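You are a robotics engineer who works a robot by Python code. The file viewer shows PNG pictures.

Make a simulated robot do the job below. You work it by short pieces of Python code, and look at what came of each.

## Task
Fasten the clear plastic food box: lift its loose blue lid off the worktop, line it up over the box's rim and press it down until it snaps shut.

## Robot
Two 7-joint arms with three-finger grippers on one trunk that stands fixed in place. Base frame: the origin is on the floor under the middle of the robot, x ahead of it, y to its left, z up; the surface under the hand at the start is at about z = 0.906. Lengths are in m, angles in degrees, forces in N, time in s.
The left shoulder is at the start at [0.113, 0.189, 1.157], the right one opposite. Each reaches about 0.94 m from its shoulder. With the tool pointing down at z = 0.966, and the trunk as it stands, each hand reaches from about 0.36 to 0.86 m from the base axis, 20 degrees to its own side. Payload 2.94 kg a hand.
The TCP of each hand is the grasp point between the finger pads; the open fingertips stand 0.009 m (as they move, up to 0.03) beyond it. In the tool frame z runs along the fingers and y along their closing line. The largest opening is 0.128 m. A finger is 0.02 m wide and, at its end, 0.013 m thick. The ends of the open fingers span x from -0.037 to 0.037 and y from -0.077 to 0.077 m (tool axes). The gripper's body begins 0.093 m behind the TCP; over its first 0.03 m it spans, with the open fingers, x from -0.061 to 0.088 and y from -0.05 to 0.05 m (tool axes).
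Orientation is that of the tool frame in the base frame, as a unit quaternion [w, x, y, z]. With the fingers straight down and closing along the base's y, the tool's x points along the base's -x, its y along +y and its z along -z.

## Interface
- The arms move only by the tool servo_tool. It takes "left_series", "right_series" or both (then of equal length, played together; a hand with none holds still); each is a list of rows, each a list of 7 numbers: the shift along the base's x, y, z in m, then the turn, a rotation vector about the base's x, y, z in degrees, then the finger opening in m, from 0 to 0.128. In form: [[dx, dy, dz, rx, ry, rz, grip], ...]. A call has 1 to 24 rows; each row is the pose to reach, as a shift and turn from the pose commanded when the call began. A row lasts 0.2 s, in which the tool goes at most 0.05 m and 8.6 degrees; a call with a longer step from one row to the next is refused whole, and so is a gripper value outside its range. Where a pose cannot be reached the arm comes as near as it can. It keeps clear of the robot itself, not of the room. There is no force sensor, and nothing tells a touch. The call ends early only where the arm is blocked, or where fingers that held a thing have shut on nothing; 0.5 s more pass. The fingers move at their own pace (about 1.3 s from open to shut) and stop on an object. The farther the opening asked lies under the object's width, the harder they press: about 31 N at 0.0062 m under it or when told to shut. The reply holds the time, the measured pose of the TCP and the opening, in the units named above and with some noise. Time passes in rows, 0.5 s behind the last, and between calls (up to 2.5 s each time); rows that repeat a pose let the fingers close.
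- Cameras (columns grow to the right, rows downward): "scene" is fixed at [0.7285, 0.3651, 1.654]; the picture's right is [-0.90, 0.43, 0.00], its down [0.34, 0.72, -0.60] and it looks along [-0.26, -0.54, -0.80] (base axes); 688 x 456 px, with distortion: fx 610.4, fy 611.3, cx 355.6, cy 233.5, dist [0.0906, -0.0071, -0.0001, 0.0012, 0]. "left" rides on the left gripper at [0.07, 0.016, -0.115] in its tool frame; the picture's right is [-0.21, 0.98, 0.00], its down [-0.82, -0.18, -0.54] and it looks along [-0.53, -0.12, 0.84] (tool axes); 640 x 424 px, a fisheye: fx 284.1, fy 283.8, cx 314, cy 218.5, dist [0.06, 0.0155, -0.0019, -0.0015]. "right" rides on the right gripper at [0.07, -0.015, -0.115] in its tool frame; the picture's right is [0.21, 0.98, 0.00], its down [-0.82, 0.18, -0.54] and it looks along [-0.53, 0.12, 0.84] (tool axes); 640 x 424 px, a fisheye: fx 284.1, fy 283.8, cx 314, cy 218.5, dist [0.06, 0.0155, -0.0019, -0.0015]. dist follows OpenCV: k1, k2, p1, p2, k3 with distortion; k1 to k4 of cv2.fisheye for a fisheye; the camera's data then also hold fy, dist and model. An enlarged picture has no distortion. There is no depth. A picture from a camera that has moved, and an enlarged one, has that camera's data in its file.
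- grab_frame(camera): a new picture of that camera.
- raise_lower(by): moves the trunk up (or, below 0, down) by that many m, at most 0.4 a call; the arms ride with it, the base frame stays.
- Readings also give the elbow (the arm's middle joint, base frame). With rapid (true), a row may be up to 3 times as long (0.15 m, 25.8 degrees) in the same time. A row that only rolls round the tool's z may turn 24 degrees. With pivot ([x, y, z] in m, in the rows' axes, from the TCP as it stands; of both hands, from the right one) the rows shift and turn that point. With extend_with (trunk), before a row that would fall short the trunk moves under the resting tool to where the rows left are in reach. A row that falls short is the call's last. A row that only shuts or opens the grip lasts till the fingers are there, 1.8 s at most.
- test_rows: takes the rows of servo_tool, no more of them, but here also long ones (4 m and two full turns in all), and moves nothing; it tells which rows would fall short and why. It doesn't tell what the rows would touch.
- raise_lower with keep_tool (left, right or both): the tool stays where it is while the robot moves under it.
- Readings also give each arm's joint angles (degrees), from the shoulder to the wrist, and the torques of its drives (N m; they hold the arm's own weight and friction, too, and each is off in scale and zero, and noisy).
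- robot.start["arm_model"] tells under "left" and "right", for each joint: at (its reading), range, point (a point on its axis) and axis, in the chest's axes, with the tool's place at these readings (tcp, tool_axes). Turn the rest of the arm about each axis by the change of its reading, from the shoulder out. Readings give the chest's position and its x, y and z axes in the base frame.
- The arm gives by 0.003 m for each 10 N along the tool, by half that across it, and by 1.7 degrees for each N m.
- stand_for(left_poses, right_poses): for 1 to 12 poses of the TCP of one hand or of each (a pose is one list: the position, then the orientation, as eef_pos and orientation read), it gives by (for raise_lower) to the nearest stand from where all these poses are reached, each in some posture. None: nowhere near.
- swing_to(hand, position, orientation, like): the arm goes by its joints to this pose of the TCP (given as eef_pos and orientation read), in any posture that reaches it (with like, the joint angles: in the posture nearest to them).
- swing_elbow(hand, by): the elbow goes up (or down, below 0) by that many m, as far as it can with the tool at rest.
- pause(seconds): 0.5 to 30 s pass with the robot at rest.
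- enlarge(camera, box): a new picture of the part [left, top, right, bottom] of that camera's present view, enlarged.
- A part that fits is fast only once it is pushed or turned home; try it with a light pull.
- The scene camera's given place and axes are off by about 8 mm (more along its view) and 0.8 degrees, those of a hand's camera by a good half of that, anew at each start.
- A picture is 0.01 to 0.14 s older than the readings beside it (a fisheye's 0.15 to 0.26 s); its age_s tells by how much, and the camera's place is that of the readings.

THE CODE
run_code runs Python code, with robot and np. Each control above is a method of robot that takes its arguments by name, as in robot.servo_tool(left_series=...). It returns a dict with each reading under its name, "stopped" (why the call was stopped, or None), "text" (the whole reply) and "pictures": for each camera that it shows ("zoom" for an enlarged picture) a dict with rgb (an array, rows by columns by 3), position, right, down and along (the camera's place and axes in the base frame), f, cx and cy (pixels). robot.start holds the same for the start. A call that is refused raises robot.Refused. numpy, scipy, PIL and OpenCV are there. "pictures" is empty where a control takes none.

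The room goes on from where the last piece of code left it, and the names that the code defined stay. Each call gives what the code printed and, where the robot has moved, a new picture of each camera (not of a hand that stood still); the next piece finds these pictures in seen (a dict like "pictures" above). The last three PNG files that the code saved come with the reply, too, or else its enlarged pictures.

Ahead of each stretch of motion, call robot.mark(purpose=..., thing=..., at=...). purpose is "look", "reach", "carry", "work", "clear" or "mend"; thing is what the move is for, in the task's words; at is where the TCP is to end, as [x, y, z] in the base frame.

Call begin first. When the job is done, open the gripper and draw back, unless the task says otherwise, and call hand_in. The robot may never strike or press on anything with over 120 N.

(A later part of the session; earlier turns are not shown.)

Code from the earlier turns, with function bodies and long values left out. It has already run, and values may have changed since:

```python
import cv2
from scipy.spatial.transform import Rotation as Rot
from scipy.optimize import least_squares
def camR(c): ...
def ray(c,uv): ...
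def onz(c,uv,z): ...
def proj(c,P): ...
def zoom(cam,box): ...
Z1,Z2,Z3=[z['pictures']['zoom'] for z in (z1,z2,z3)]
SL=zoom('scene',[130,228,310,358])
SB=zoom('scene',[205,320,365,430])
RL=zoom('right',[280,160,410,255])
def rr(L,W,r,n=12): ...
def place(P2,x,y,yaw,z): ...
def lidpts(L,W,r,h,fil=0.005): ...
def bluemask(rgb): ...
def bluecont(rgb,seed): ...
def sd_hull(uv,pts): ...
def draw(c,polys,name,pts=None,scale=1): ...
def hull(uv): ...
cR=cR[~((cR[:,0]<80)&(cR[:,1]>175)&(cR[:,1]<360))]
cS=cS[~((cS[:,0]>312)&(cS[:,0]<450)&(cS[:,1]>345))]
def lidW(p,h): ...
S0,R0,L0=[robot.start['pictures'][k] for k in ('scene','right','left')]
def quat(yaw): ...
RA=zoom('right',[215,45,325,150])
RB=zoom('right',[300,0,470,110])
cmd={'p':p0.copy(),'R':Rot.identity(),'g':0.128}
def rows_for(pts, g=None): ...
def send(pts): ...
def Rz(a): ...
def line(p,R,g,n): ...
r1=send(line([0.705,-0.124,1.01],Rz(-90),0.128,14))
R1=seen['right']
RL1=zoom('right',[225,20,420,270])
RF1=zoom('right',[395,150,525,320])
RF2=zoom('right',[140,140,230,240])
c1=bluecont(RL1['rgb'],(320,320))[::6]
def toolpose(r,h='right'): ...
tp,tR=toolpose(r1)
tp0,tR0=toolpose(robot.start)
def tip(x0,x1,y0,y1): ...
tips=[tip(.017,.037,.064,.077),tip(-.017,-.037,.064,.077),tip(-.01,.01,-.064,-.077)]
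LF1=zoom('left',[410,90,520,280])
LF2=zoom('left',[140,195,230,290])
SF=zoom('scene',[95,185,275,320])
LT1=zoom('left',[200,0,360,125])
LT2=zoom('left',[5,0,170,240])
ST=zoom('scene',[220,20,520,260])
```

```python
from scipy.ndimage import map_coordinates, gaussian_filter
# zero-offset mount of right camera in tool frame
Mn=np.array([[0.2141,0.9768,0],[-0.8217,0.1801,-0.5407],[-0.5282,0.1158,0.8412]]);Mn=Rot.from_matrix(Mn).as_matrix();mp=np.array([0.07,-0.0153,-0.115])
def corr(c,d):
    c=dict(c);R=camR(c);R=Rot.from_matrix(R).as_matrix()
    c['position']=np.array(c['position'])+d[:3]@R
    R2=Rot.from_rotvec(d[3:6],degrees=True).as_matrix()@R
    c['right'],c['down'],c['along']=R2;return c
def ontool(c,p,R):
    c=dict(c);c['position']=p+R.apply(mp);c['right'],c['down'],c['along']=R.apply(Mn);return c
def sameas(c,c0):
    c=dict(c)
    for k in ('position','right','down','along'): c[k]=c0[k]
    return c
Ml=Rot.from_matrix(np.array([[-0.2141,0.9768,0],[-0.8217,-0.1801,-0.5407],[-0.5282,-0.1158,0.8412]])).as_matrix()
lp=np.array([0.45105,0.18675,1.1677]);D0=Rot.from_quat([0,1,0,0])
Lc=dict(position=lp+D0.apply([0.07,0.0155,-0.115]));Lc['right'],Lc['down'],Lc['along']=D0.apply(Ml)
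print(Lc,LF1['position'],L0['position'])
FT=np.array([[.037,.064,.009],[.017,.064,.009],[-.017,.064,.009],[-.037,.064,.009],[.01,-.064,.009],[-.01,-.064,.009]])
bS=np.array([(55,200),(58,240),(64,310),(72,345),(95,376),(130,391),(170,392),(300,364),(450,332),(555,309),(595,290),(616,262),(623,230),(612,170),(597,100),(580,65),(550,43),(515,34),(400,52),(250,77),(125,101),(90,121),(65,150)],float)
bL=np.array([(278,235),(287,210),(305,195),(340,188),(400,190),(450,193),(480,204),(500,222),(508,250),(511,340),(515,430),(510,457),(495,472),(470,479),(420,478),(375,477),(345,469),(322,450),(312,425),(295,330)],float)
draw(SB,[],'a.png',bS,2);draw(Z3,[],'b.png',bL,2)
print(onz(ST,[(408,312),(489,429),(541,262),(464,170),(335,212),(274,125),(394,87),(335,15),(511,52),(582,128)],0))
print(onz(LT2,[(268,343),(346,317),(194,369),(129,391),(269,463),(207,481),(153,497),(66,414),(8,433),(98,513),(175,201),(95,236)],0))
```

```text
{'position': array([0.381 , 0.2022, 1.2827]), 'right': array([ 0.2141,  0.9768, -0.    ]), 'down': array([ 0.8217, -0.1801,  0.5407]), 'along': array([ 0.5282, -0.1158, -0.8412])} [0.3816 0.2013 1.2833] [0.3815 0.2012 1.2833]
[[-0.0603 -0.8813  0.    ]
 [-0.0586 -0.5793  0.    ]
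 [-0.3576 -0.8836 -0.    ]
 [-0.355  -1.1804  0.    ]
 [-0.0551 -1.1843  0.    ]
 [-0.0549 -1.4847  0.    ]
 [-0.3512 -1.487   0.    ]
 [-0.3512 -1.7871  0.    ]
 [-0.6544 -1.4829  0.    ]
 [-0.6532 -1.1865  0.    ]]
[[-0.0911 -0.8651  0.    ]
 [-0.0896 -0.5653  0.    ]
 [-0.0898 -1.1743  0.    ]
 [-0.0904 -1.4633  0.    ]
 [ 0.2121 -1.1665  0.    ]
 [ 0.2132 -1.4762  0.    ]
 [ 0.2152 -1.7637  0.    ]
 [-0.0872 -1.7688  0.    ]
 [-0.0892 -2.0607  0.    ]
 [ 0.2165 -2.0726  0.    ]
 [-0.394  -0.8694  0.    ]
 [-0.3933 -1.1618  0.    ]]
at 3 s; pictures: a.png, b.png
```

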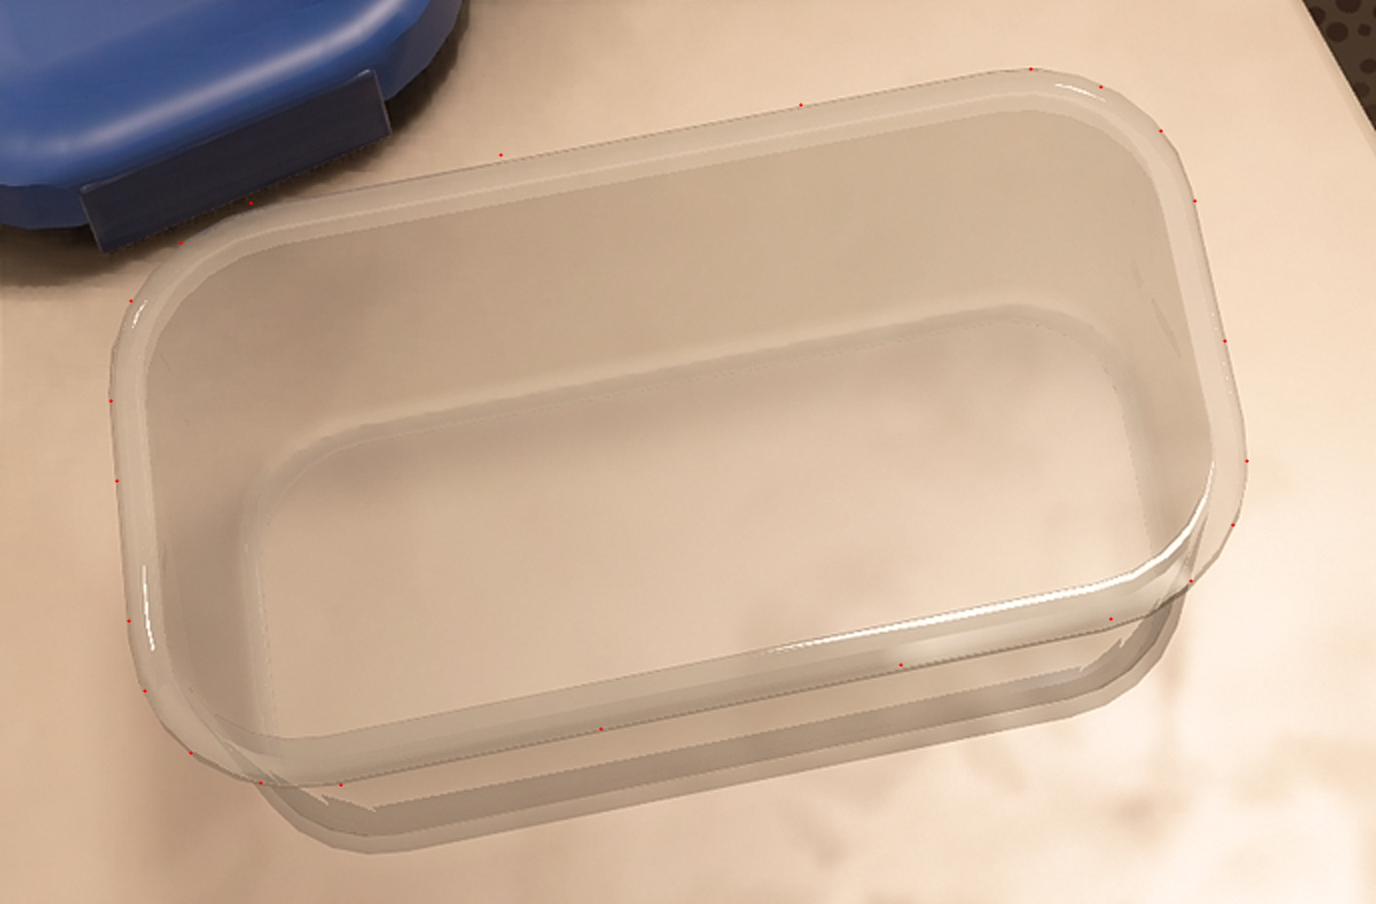

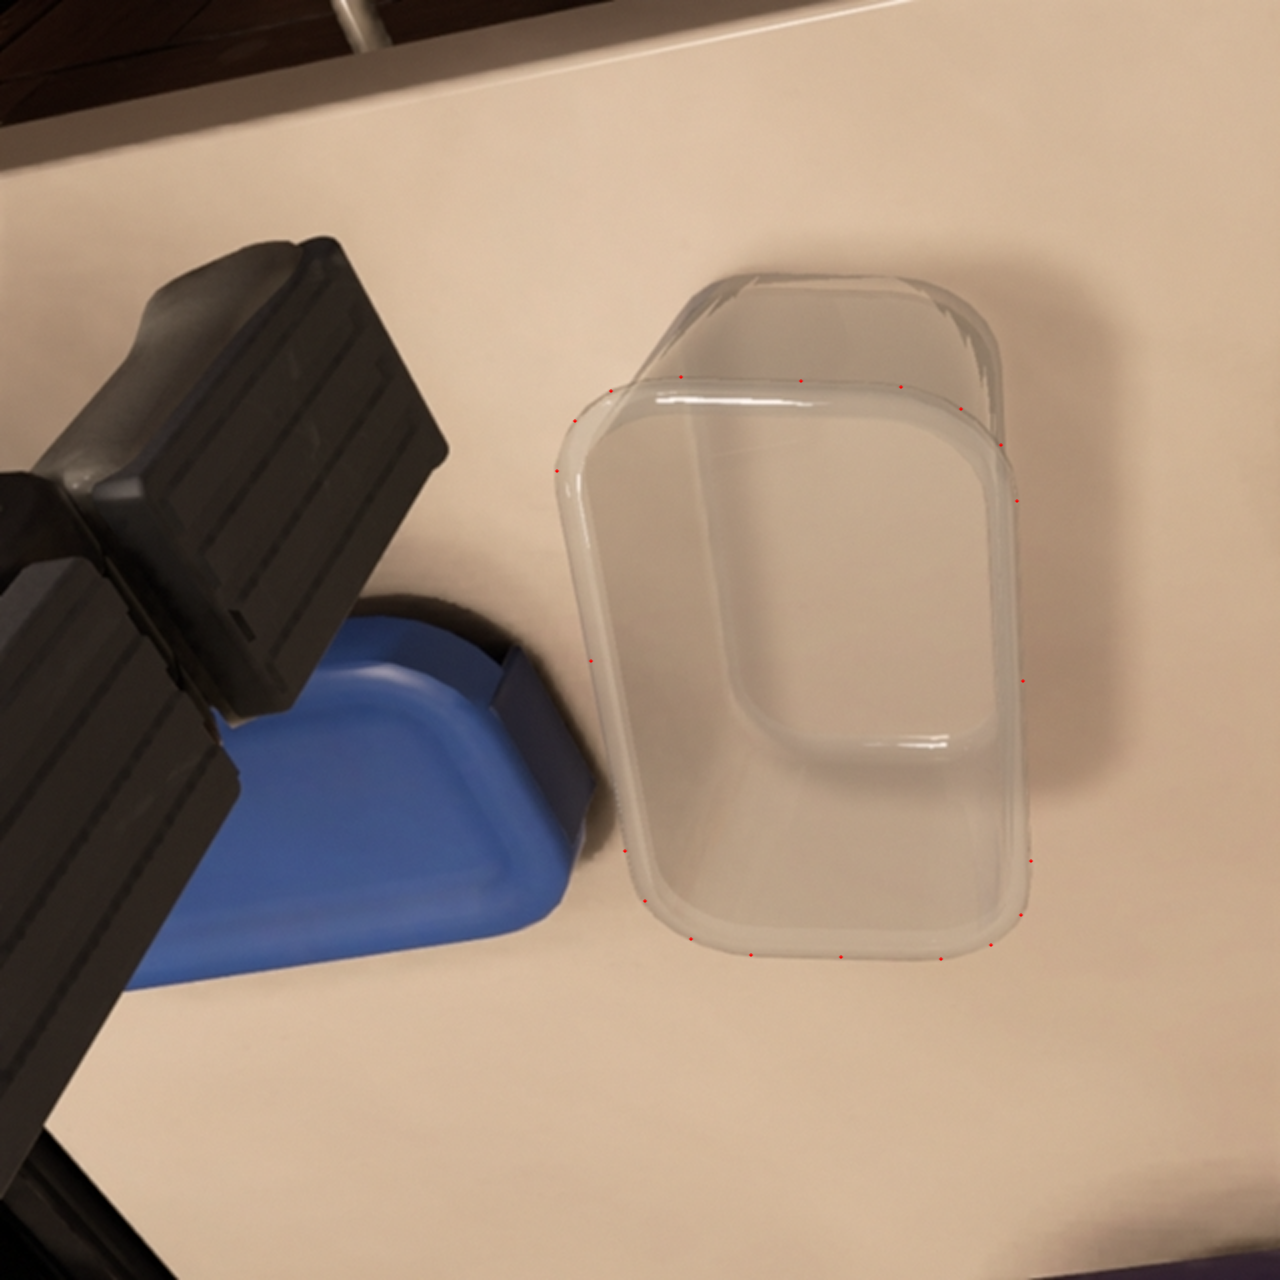

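```python
bS[6]=(170,391);bS[8]=(450,333.5);bS[9]=(555,312);bS[18]=(400,54);bS[19]=(250,81.5);bS[20]=(125,104.5);bS[21]=(90,122)
def rimpts(L,W,r,t=0.004):
    out=[]
    for a in np.radians([-90,-60,-30,0,30,60,90]):
        d=t/2*(1-np.cos(a));out.append(np.c_[rr(L-2*d,W-2*d,r-d),np.zeros(48)-t/2+t/2*np.sin(a)])
    return np.vstack(out)
def W3(q,x,y,yaw,z): return place(q[:,:2],x,y,yaw,z+q[:,2])
fl=[('s',ST,[(408,312),(489,429),(541,262),(464,170),(335,212),(274,125),(394,87),(335,15),(511,52),(582,128)]),
    ('l',LT2,[(268,343),(346,317),(194,369),(129,391),(269,463),(207,481),(153,497),(66,414),(8,433),(98,513),(175,201),(95,236)]),
    ('l',LT1,[(287,186),(560,109),(361,484),(139,537)]),
    ('r0',RB,[(315,149),(547,217),(229,434),(13,381)])]
gi=[np.round((onz(c,uv,0)[:,:2]-[-0.08,-0.87])/0.3) for k,c,uv in fl]
cS2=cS[~(((cS[:,1]>300)&(cS[:,0]>440))|((cS[:,1]>370)&(cS[:,0]<275)))]
cS2=np.vstack([cS2,[(475,322),(466,340),(240,386),(254,402)]])
cL=bluecont(Z3['rgb'],(170,420))[::5];cL=cL[((cL[:,1]>430)&(cL[:,0]>70)&(cL[:,1]+1.6*cL[:,0]>620))|((cL[:,1]<330)&(cL[:,0]>185)&(cL[:,0]<245))]
c1b=c1[~((c1[:,1]<115)&(c1[:,0]>265)&(c1[:,0]<465))]
names=dict(ds=6,dl=6,dr=6,e0=6,e1=6,lid=3,ld=4,lz=1,box=4,bd=3,grid=4,zt=1,tab=3,fil=1,hole=3,ft=3)
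ix={};n=0
for k,v in names.items(): ix[k]=slice(n,n+v);n+=v
x0=np.zeros(n);x0[ix['lid']]=[.705,-.124,90];x0[ix['ld']]=[.175,.1,.03,.016];x0[ix['lz']]=.909;x0[ix['box']]=[.667,.044,-14.5,.965];x0[ix['bd']]=[.168,.095,.027];x0[ix['grid']]=[-.08,-.87,0,.3];x0[ix['zt']]=.906;x0[ix['tab']]=[.088,.025,.925];x0[ix['fil']]=.005;x0[ix['hole']]=[.6,-.3,.95]
def cams(x):
    g=lambda k:x[ix[k]]
    return {'s':lambda c:corr(c,g('ds')),'l':lambda c:corr(sameas(c,Lc),g('dl')),
      'r0':lambda c:corr(ontool(c,tp0+g('e0')[:3],Rot.from_rotvec(g('e0')[3:],degrees=True)*tR0),g('dr')),
      'r1':lambda c:corr(ontool(c,tp+g('e1')[:3],Rot.from_rotvec(g('e1')[3:],degrees=True)*tR),g('dr')),
      'rt':lambda c:corr(ontool(c,np.zeros(3),Rot.identity()),g('dr'))}
def res(x,parts=False):
    g=lambda k:x[ix[k]];C=cams(x);o={}
    o['prior']=np.r_[g('ds')/[.005,.005,.008,.5,.5,.5],g('dl')/[.003,.003,.004,.3,.3,.3],g('dr')/[.003,.003,.004,.3,.3,.3],g('e0')/([.0005]*3+[.1]*3),g('e1')/([.0005]*3+[.1]*3),(g('zt')-.906)/.004,(g('grid')[3]-.3)/.001,(g('fil')-.005)/.002,g('ft')/.0007]
    lid=W3(lidpts(*g('ld'),g('fil')[0]),*g('lid'),g('lz')[0])
    for k,c,p in (('r0',RL,cR),('r1',RL1,c1b),('s',SL,cS2),('l',Z3,cL)): o['lid'+k]=sd_hull(proj(C[k](c),lid),p)/2
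    b=g('box');box=W3(rimpts(*g('bd')),*b)
    o['boxs']=sd_hull(proj(C['s'](SB),box),bS);o['boxl']=sd_hull(proj(C['l'](Z3),box),bL)
    gr=g('grid')
    for j,((k,c,uv),i) in enumerate(zip(fl,gi)): o['fl%d'%j]=(proj(C[k](c),place(i*gr[3],gr[0],gr[1],gr[2],0))-uv).ravel()
    ft=FT+np.c_[np.array([1,-1,1,-1,1,-1])*g('ft')[0],np.sign(FT[:,1])*g('ft')[1],np.ones(6)*g('ft')[2]]
    o['rf']=np.r_[(proj(C['rt'](RF1),ft[:4])-[(299,63),(234,180),(144,340),(100,422)]).ravel()/3,(proj(C['rt'](RF2),ft[4:])-[(442,137),(445,357)]).ravel()/5]
    lf=lp+D0.apply(ft)
    o['lf']=np.r_[(proj(C['l'](LF1),lf[:4])-[(195,105),(192,232),(186,411),(184,497)]).ravel()/3,(proj(C['l'](LF2),lf[4:])-[(402,111),(495,287)]).ravel()/5]
    o['sf']=(proj(C['s'](SF),tp+tR.apply(ft[[0,4]]))-[(245,404),(549,229)]).ravel()/2
    t=g('tab');T=np.array([[t[0],-t[1],g('zt')[0]],[t[0],t[1],g('zt')[0]],[t[0],-t[1],t[2]],[t[0],t[1],t[2]]]);T=W3(T,*g('lid'),0)
    o['tab']=np.r_[(proj(C['s'](SL),T)-[[322,423],[443,374],[314,399],[438,349]]).ravel()/1.5,(proj(C['l'](Z3),T[[0,1,3]])-[(299,390),(259,323),(247,353)]).ravel()/2]
    o['hole']=np.r_[(proj(C['s'](ST),g('hole'))-[93,292]).ravel(),(proj(C['r0'](RA),g('hole'))-[192,500]).ravel()/2,(proj(C['r1'](R1),g('hole'))-[178,304]).ravel()]
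    return o if parts else np.concatenate(list(o.values()))
sol=least_squares(res,x0,x_scale='jac',loss='soft_l1');X=sol.x
sd=np.sqrt(np.diag(np.linalg.inv(sol.jac.T@sol.jac)))
for k in ix: print(k,X[ix[k]],'+-',sd[ix[k]])
for k,v in res(X,True).items(): print(k,round(float(np.sqrt(np.mean(v**2))),2),round(float(abs(v).max()),2))
```

```text
ds [ 0.0082 -0.0051 -0.0154 -0.0223 -0.6086 -0.1556] +- [0.0014 0.0013 0.0015 0.0738 0.0915 0.1052]
dl [0.001  0.0009 0.0006 0.0199 0.2233 0.1913] +- [0.0003 0.0006 0.001  0.0889 0.0648 0.0763]
dr [-0.0045  0.0026  0.0002  0.0853  0.2125  0.2724] +- [0.0005 0.0006 0.001  0.1204 0.1361 0.1152]
e0 [-0.     -0.0002  0.0001 -0.0382 -0.0115 -0.0573] +- [0.0004 0.0005 0.0004 0.1018 0.0924 0.1048]
e1 [-0.0006 -0.     -0.0006 -0.0001  0.0154  0.1894] +- [0.0005 0.0004 0.0005 0.094  0.0988 0.1401]
lid [ 0.7002 -0.1296 89.946 ] +- [0.0005 0.0004 0.1142]
ld [0.1694 0.0973 0.0298 0.0156] +- [0.0005 0.0003 0.0003 0.001 ]
lz [0.9219] +- [0.0011]
box [  0.657    0.0488 -14.1158   0.9723] +- [0.0005 0.0005 0.1603 0.0012]
bd [0.1632 0.091  0.0262] +- [0.0004 0.0003 0.0005]
grid [-0.0927 -0.875   0.0287  0.3039] +- [0.0024 0.0026 0.0869 0.0005]
zt [0.9132] +- [0.0016]
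tab [0.085  0.0246 0.9339] +- [0.0007 0.0003 0.0016]
fil [0.001] +- [0.0018]
hole [ 0.5968 -0.2951  0.9534] +- [0.0007 0.0008 0.0015]
ft [0.0001 0.0001 0.0005] +- [0.0002 0.0003 0.0009]
prior 1.11 3.86
lidr0 0.3 1.81
lidr1 0.22 0.68
lids 0.33 2.3
lidl 0.2 0.65
boxs 0.66 1.56
boxl 0.68 1.05
fl0 0.69 1.58
fl1 0.8 1.63
fl2 0.52 0.87
fl3 1.03 1.57
rf 0.36 0.74
lf 0.43 1.0
sf 0.77 1.15
tab 0.73 1.7
hole 0.29 0.56
at 3 s; pictures: none, as the robot has not moved
```

```python
def res2(x):
    o=res(x,True);o['prior'][31]*=0.05;o['prior'][30]*=0.6
    return np.concatenate(list(o.values()))
sol=least_squares(res2,X,x_scale='jac');X=sol.x
sd=np.sqrt(np.diag(np.linalg.inv(sol.jac.T@sol.jac)))
for k in ix: print(k,X[ix[k]],'+-',sd[ix[k]])
for k,v in res(X,True).items(): print(k,round(float(np.sqrt(np.mean(v**2))),2),round(float(abs(v).max()),2))
C=cams(X)
LL=zoom('left',[170,248,235,313]);SE=zoom('scene',[170,290,280,362])
def lidlines(c,pose,z):
    L,W,r,h=X[ix['ld']]
    return [(proj(c,place(rr(L,W,r),*pose,z)),(0,255,0)),(proj(c,place(rr(L,W,r),*pose,z+h)),(255,255,0))]
def bright(c,gam=0.6):
    c=dict(c);c['rgb']=(255*(c['rgb']/255.)**gam).astype(np.uint8);return c
draw(bright(LL),lidlines(C['l'](LL),X[ix['lid']],X[ix['lz']][0]),'a.png');draw(bright(SE),lidlines(C['s'](SE),X[ix['lid']],X[ix['lz']][0]),'b.png');draw(bright(LL),[],'c.png')
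```

```text
ds [ 0.0082 -0.0047 -0.0154 -0.0561 -0.6026 -0.1431] +- [0.0011 0.0011 0.0012 0.0605 0.0725 0.0892]
dl [0.0011 0.001  0.0005 0.0195 0.2392 0.2025] +- [0.0003 0.0005 0.0008 0.068  0.0539 0.0632]
dr [-0.0045  0.0026  0.0001  0.089   0.2117  0.2931] +- [0.0004 0.0005 0.0008 0.1073 0.1114 0.093 ]
e0 [-0.     -0.0002  0.0002 -0.0428 -0.0001 -0.0778] +- [0.0004 0.0004 0.0004 0.0901 0.0891 0.0779]
e1 [-0.0005 -0.0001 -0.0005 -0.0123  0.0222  0.137 ] +- [0.0004 0.0004 0.0004 0.0923 0.0959 0.0812]
lid [ 0.7002 -0.1297 89.9365] +- [0.0003 0.0004 0.0954]
ld [0.1695 0.0973 0.0298 0.016 ] +- [0.0004 0.0002 0.0003 0.0008]
lz [0.922] +- [0.0009]
box [  0.657    0.0487 -14.0841   0.9724] +- [0.0004 0.0004 0.1292 0.0009]
bd [0.1631 0.0911 0.0263] +- [0.0003 0.0002 0.0004]
grid [-0.0931 -0.8763  0.0325  0.3042] +- [0.0019 0.0021 0.0723 0.0004]
zt [0.9134] +- [0.0013]
tab [0.085  0.0247 0.934 ] +- [0.0006 0.0003 0.0014]
fil [0.0015] +- [0.0013]
hole [ 0.5969 -0.2952  0.9535] +- [0.0006 0.0007 0.0013]
ft [0.0001 0.0001 0.0004] +- [0.0001 0.0003 0.0007]
prior 1.11 4.15
lidr0 0.3 1.74
lidr1 0.22 0.72
lids 0.34 2.31
lidl 0.2 0.64
boxs 0.65 1.48
boxl 0.71 1.09
fl0 0.69 1.49
fl1 0.78 1.49
fl2 0.55 0.81
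fl3 0.96 1.4
rf 0.4 0.81
lf 0.45 0.92
sf 0.74 1.04
tab 0.73 1.6
hole 0.33 0.66
at 3 s; pictures: a.png, b.png, c.png
```

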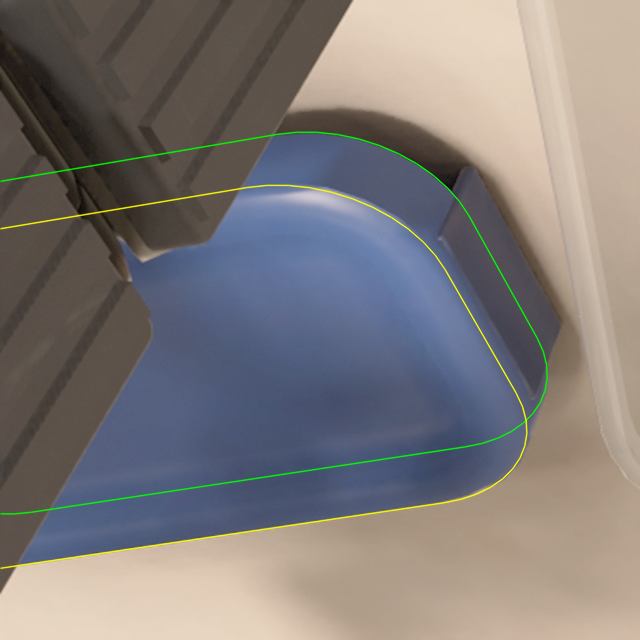

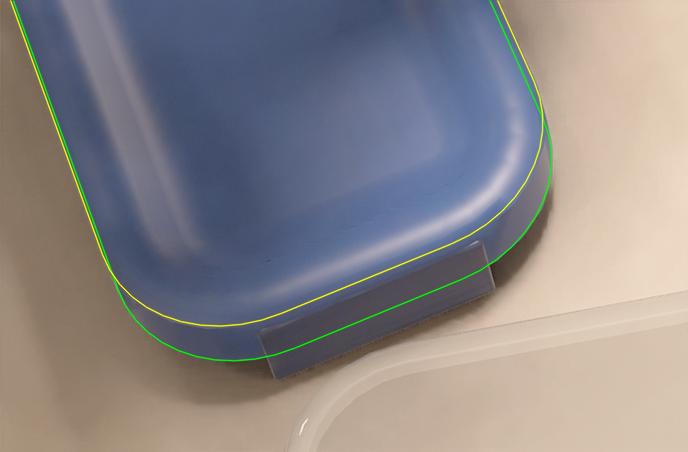

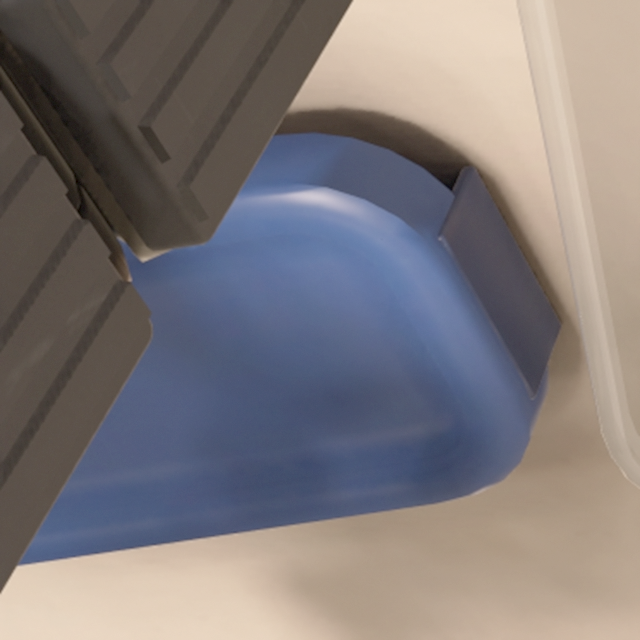

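```python
robot.mark(purpose='reach',thing='blue lid',at=[0.7002,-0.130,0.940])
r2=send(line([0.7002,-0.130,0.940],Rz(-90),0.114,5))
RF3=zoom('right',[380,140,510,310]);RF4=zoom('right',[155,135,245,235])
SF2=zoom('scene',[130,228,310,358])
```

```text
t 4.7 stop None cmd [ 0.7002 -0.13    0.94  ] pos [0.7004, -0.1308, 0.9387] rpy [  0.0809   0.0812 -90.162 ] grip 0.1141
  q [120.3, 57.3, -83.8, 76.0, -81.2, 85.4, -45.0] tau [27.85, 7.27, 10.03, -2.14, -0.57, 0.2, -0.13] left [0.451, 0.1867, 1.1679]
at 5 s; pictures: scene, right, 027_zoom.png, 028_zoom.png, 029_zoom.png
```

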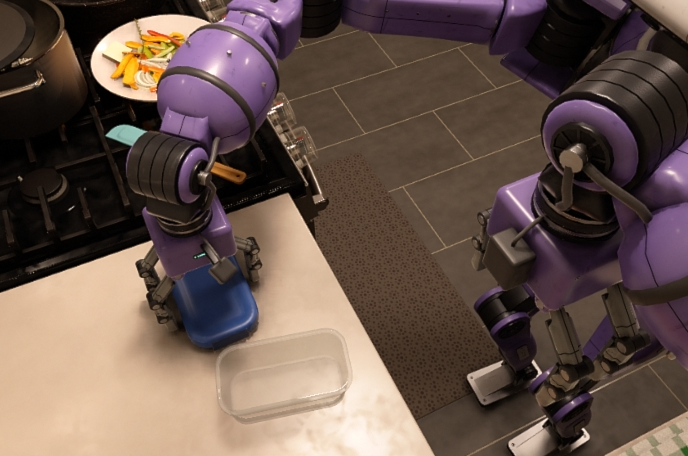

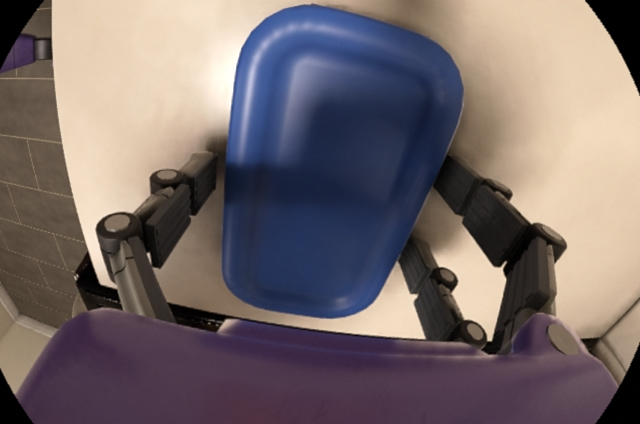

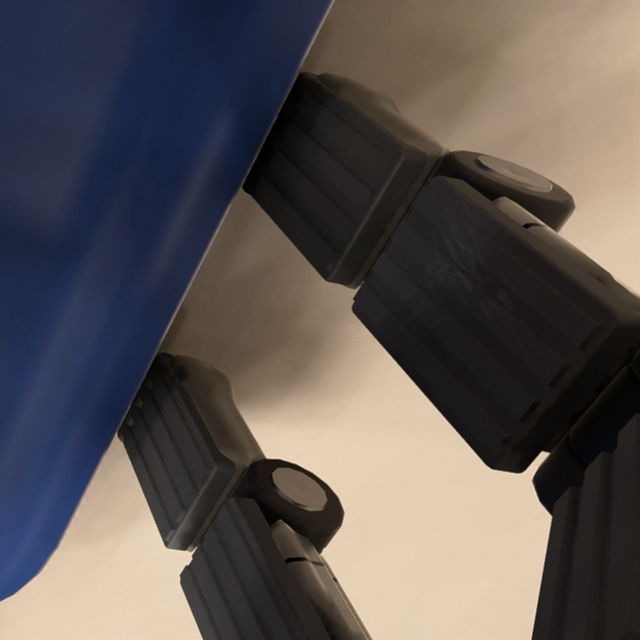

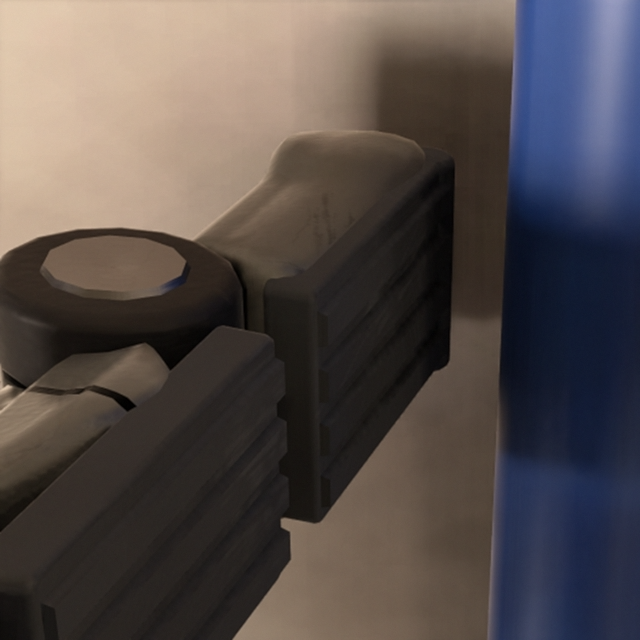

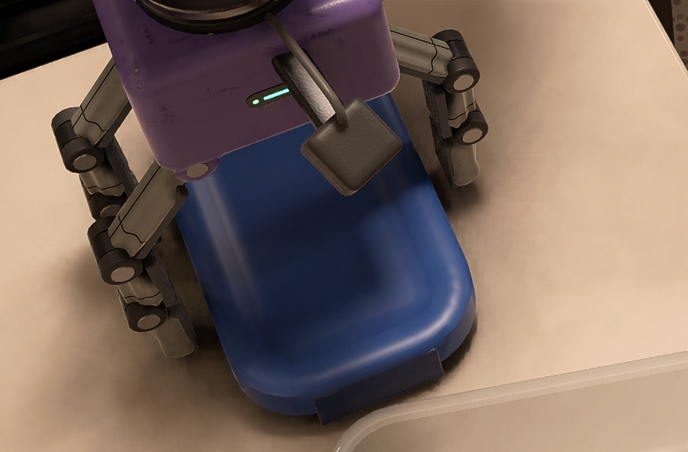

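```python
R2=seen['right']
c=C['rt'](RF4);d=ray(c,[(454,153),(450,365)]);print('tips',c['position']+d*((-0.057-c['position'][1])/d[:,1])[:,None])
d=ray(c,[(317,285),(322,521)]);print('pad root',c['position']+d*((-0.057-c['position'][1])/d[:,1])[:,None])
LQ=lidpts(*X[ix['ld']],X[ix['fil']][0]);LH=X[ix['ld']][3]
def lid_in_tool(pic,name=None,seed=(330,160)):
    big=cv2.resize(pic['rgb'],None,fx=3,fy=3,interpolation=cv2.INTER_CUBIC)
    ct=(bluecont(big,(seed[0]*3,seed[1]*3))[::10]+.5)/3-.5
    ct=ct[ct[:,1]>2]
    c=corr(ontool(pic,np.zeros(3),D0),X[ix['dr']])   # tool at origin, pointing down, yaw 0
    f=lambda p:proj(c,Rot.from_euler('xyz',p[3:],degrees=True).apply(LQ-[0,0,LH])+p[:3])
    s=least_squares(lambda p:sd_hull(f(p),ct),np.zeros(6),x_scale=[.001]*3+[1]*3,loss='soft_l1',f_scale=.5)
    print('lid top centre rel. TCP',s.x,'rms',np.std(s.fun))
    if name: draw(pic,[(hull(f(s.x)),(0,255,0))],name,ct,2)
    return s.x
RL2=zoom('right',[215,0,470,325])
lt2=lid_in_tool(RL2,'a.png',(320,320))
```

```text
tips [[ 0.0106 -0.057   0.0151]
 [-0.0101 -0.057   0.0159]]
pad root [[ 0.0123 -0.057  -0.0154]
 [-0.0071 -0.057  -0.0152]]
lid top centre rel. TCP [-0.0005 -0.0004 -0.0012 -0.171   0.1391  0.3076] rms 0.6476442509522048
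at 5 s; pictures: a.png
```

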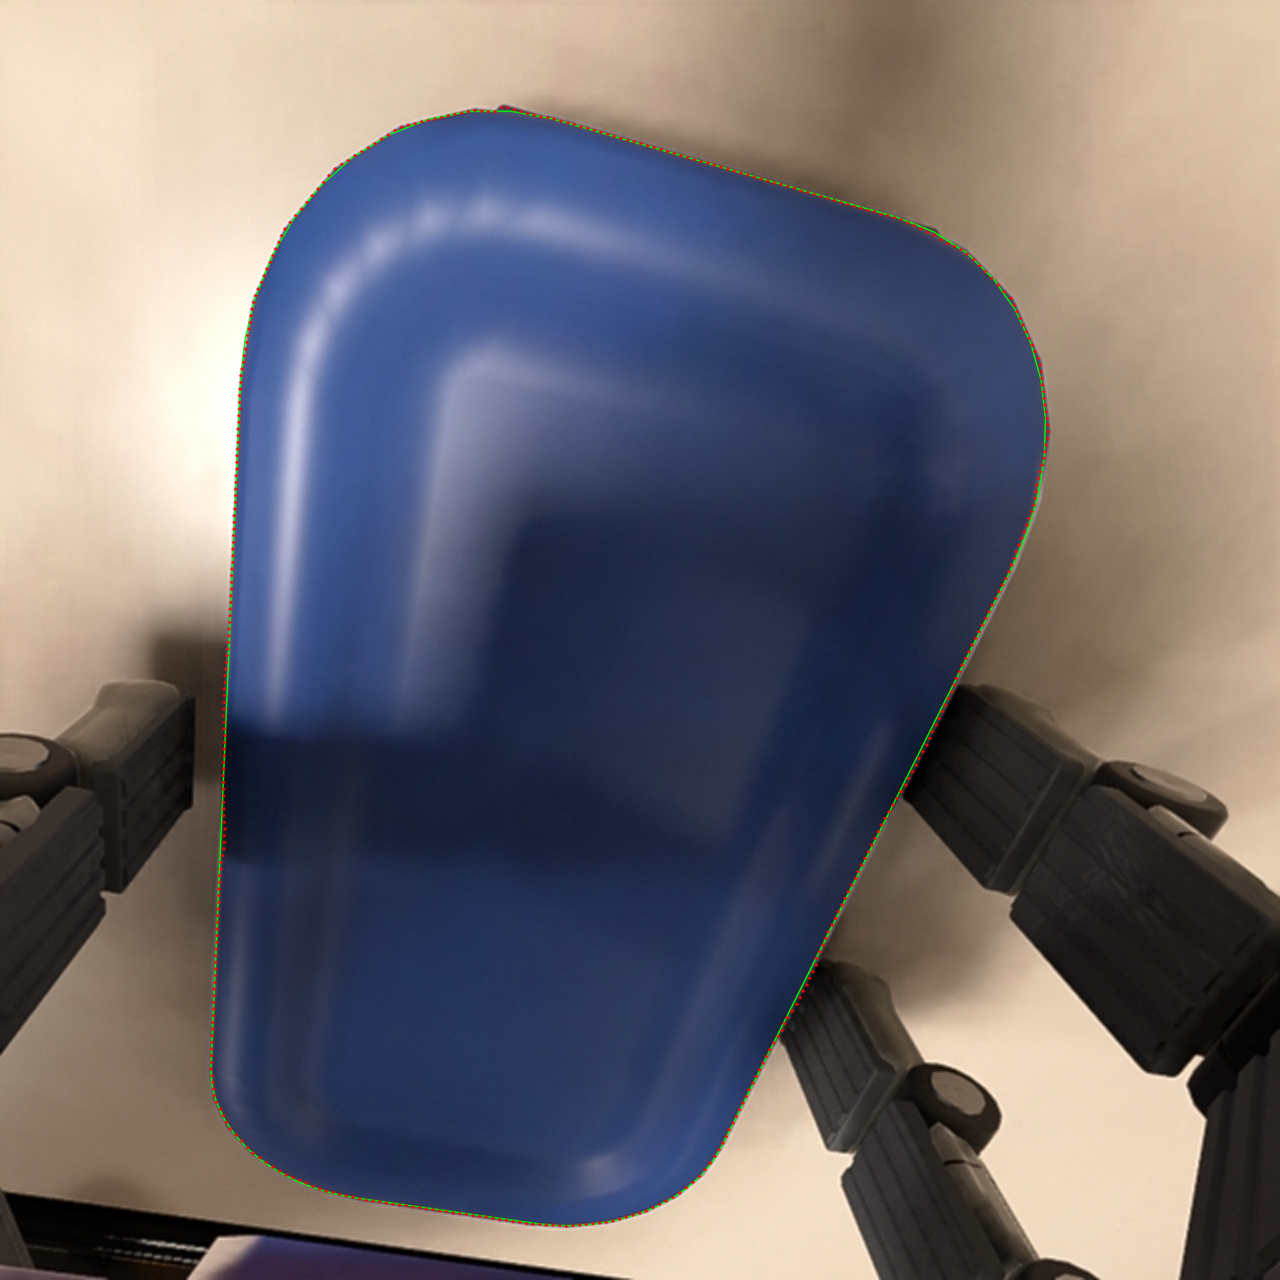

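```python
r3=send([(cmd['p'],cmd['R'],0.087)])
RL3=zoom('right',[215,0,470,325])
lt3=lid_in_tool(RL3,None,(320,320))
```

```text
t 5.7 stop None cmd [ 0.7002 -0.13    0.94  ] pos [0.7002, -0.1307, 0.939] rpy [  0.0809   0.0812 -90.162 ] grip 0.0973
  q [120.3, 57.3, -83.8, 76.1, -81.2, 85.4, -44.9] tau [29.29, 7.07, 9.5, -3.06, -0.55, 0.22, -0.02] left [0.451, 0.1867, 1.1677]
lid top centre rel. TCP [ 0.0001 -0.0002 -0.0006 -0.7892  0.0735  0.2924] rms 0.7775890710737375
at 6 s; pictures: scene, right, 033_zoom.png
```

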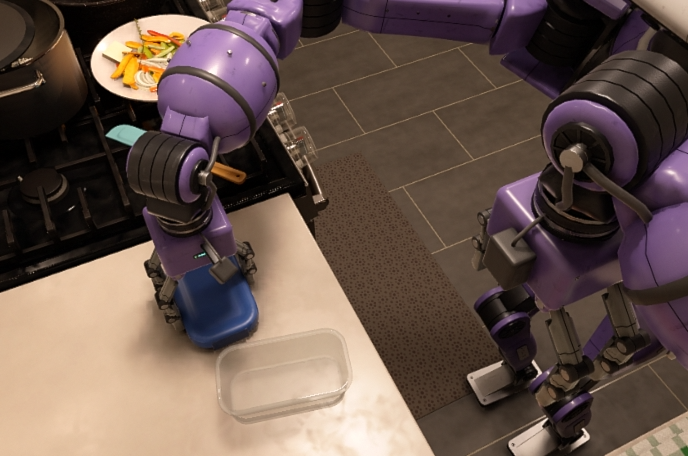

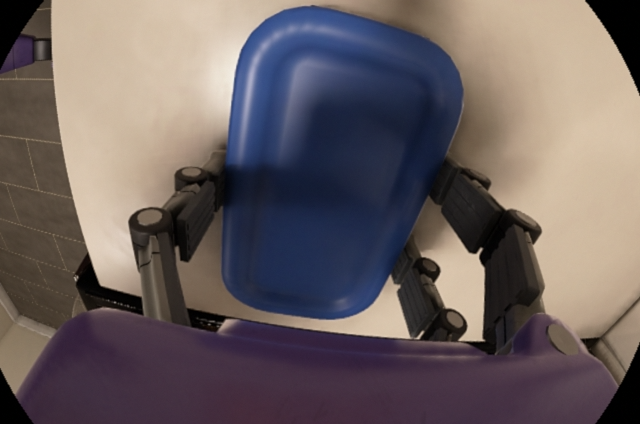

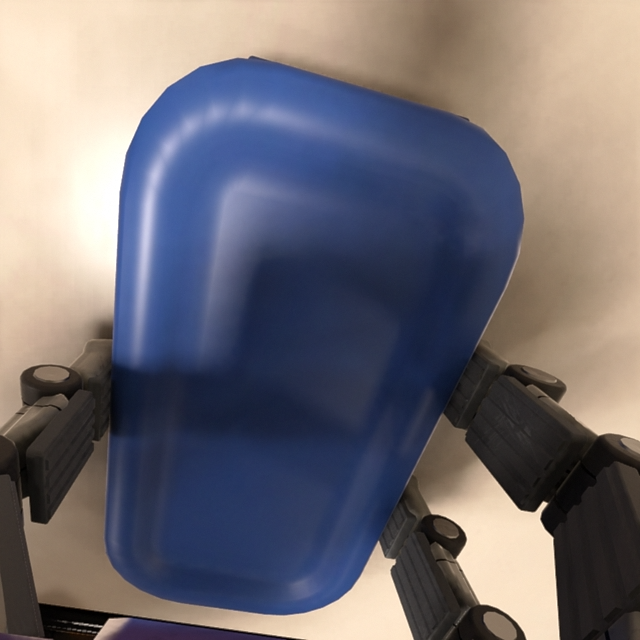

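```python
B=X[ix['box']].copy()
a=cmd['p'].copy();b=np.array([B[0],B[1],1.011]);N=16;pts=[]
ss=lambda t:(lambda u:3*u*u-2*u**3)(np.clip(t,0,1))
for i in range(1,N+1):
    u=np.clip((i-3)/12,0,1);s=0.8*ss(u)+0.2*u
    z=a[2]+(1.035-a[2])*ss(i/5.5)+(b[2]-1.035)*ss((i-11)/5)
    pts.append((np.r_[a[:2]+(b[:2]-a[:2])*s,z],Rz(-90+(B[2]-0.1+90)*(0.5*ss(u)+0.5*u)),0.087))
robot.mark(purpose='carry',thing='blue lid',at=[float(v) for v in b])
r4=send(pts)
RL4=zoom('right',[215,0,470,325]);LB4=zoom('left',[190,195,320,345]);SB4=zoom('scene',[200,305,370,430])
lt4=lid_in_tool(RL4,None,(320,320))
```

```text
t 9.2 stop None cmd [0.657  0.0487 1.011 ] pos [0.6563, 0.0486, 1.0086] rpy [ -0.1137  -0.0146 -14.5911] grip 0.0973
  q [120.5, 37.5, -64.1, 73.2, -90.7, 101.8, -103.1] tau [29.87, 8.4, 9.57, -0.71, -0.42, 0.09, -0.05] left [0.4509, 0.1866, 1.1677]
lid top centre rel. TCP [ 0.0001 -0.     -0.0008 -1.0986  0.0035  0.1745] rms 0.8319223942942627
at 9 s; pictures: scene, right, 036_zoom.png, 037_zoom.png, 038_zoom.png
```

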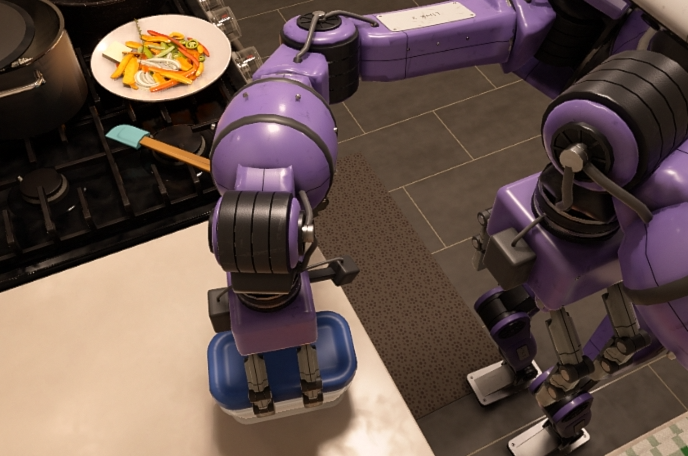

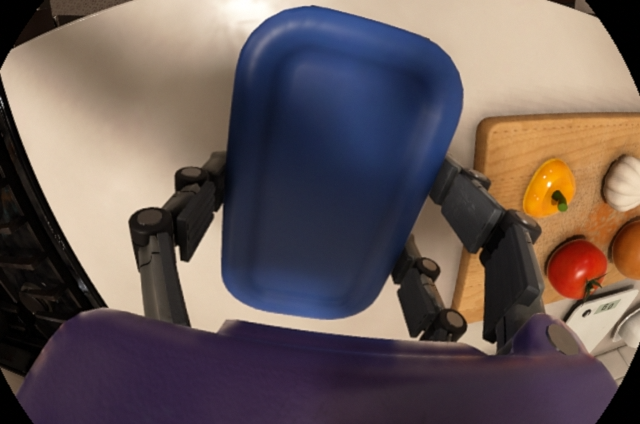

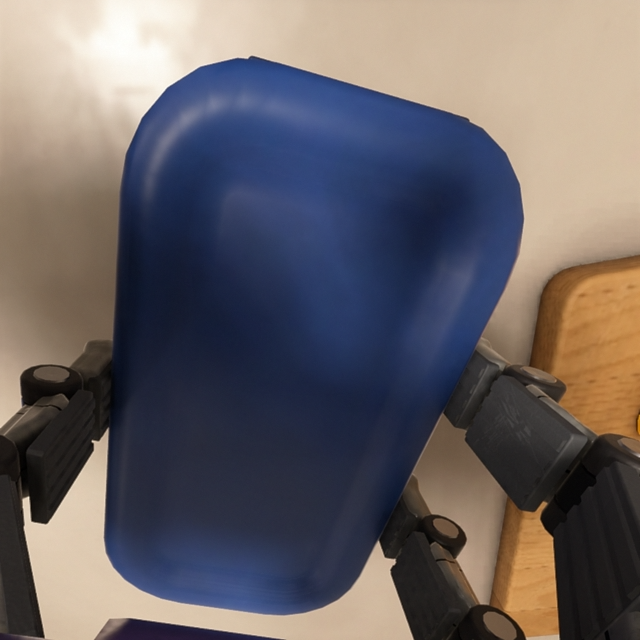

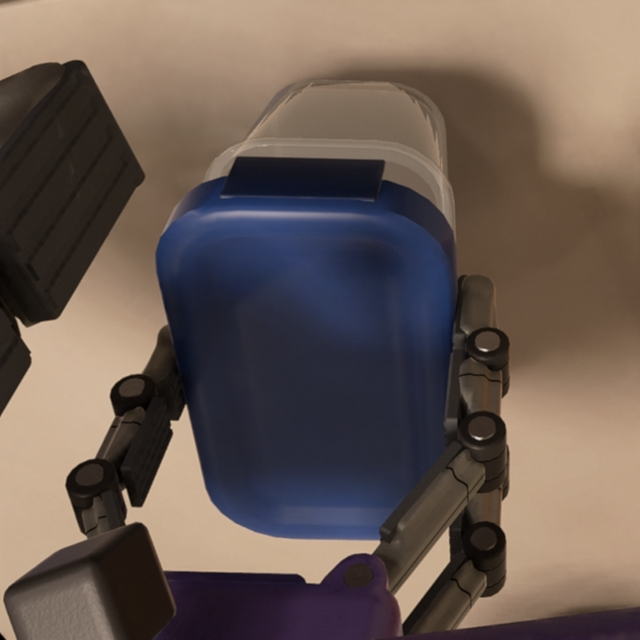

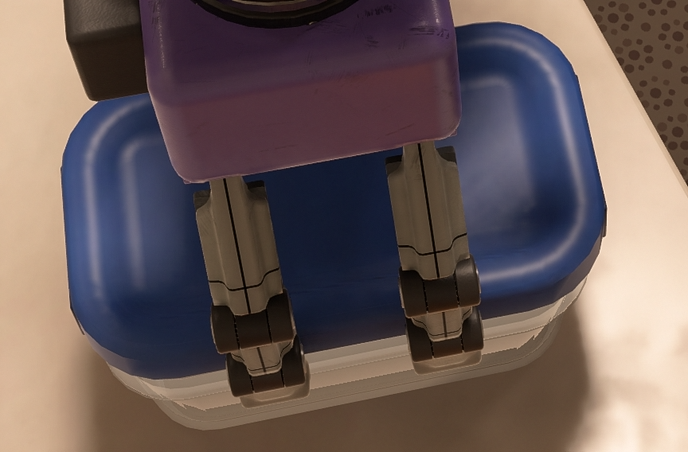

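```python
def lidP(p): return Rot.from_euler('xyz',p[3:],degrees=True).apply(LQ-[0,0,LH])+p[:3]
tb=X[ix['tab']];ztop=X[ix['lz']][0]+LH
TAB=np.array([[-tb[0],-tb[1],X[ix['zt']][0]-ztop],[-tb[0],tb[1],X[ix['zt']][0]-ztop],[-tb[0],tb[1],tb[2]-ztop],[-tb[0],-tb[1],tb[2]-ztop]])
def tabP(p,s=1): return Rot.from_euler('xyz',p[3:],degrees=True).apply(TAB*[s,1,1])+p[:3]
def edges(pic,c,p,span=9):
    H=hull(proj(c,lidP(p)));H=np.vstack([H,H[:1]]);sl=np.r_[0,np.cumsum(np.linalg.norm(np.diff(H,axis=0),axis=1))]
    red=gaussian_filter(pic['rgb'][...,0].astype(float),0.7);f=pic['rgb'].astype(float);out=[];cen=H.mean(0)
    for s in np.arange(0,sl[-1]-2,6):
        q=np.array([np.interp(s,sl,H[:,k]) for k in (0,1)]);t=np.array([np.interp(s+1,sl,H[:,k]) for k in (0,1)])-q;nr=np.array([t[1],-t[0]]);nr/=np.linalg.norm(nr)
        if nr@(q-cen)<0:nr=-nr
        u=np.arange(-span,span+.01,.25);P=q+u[:,None]*nr
        v=map_coordinates(red,P[:,::-1].T,order=1);bl=map_coordinates(f[...,2],P[:1,::-1].T,order=1)[0]
        if v[-1]<105 or v[-1]-v[0]<50 or bl<v[0]:continue
        k=np.argmax(np.gradient(gaussian_filter(v,2)));out.append(P[k])
    out=np.array(out)
    for s in (1,-1): out=out[sd_hull(proj(c,np.vstack([tabP(p,s),tabP(p,s*1.02)])),out)>5]
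    return out
def fitlid(views,p,tabuv=None,save=True):
    for it in range(2):
        E=[edges(pic,C[k](pic),p,9 if it==0 else 5) for k,pic in views]
        def f(p):
            o=[sd_hull(proj(C[k](pic),lidP(p)),e) for (k,pic),e in zip(views,E)]
            if tabuv is not None:o.append((proj(C['l'](views[0][1]),tabP(p)[:len(tabuv)])-tabuv).ravel())
            return np.concatenate(o)
        s=least_squares(f,p,x_scale=[.001]*3+[1]*3,loss='soft_l1',f_scale=.7);p=s.x
    print('lid',p,'rms',np.std(s.fun),'+-',np.sqrt(np.diag(np.linalg.inv(s.jac.T@s.jac))))
    if save:
        for (k,pic),e in zip(views,E):
            c=C[k](pic);draw(pic,[(hull(proj(c,lidP(p))),(0,255,0)),(proj(c,tabP(p)),(0,255,0)),(hull(proj(c,W3(rimpts(*X[ix['bd']]),*B))),(255,255,0))],k+'.png',e,2)
    return p
p4=fitlid([('l',LB4),('s',SB4)],np.array([.6563,.0486,1.008,0,0,-14.4]),[(236,157),(385,161),(377,199)])
print(B)
```

```text
lid [  0.6562   0.0491   1.0108  -3.1503   0.2646 -14.6552] rms 1.855611393717182 +- [0.0001 0.0002 0.0004 0.4042 0.2239 0.1381]
[  0.657    0.0487 -14.0841   0.9724]
at 9 s; pictures: l.png, s.png
```

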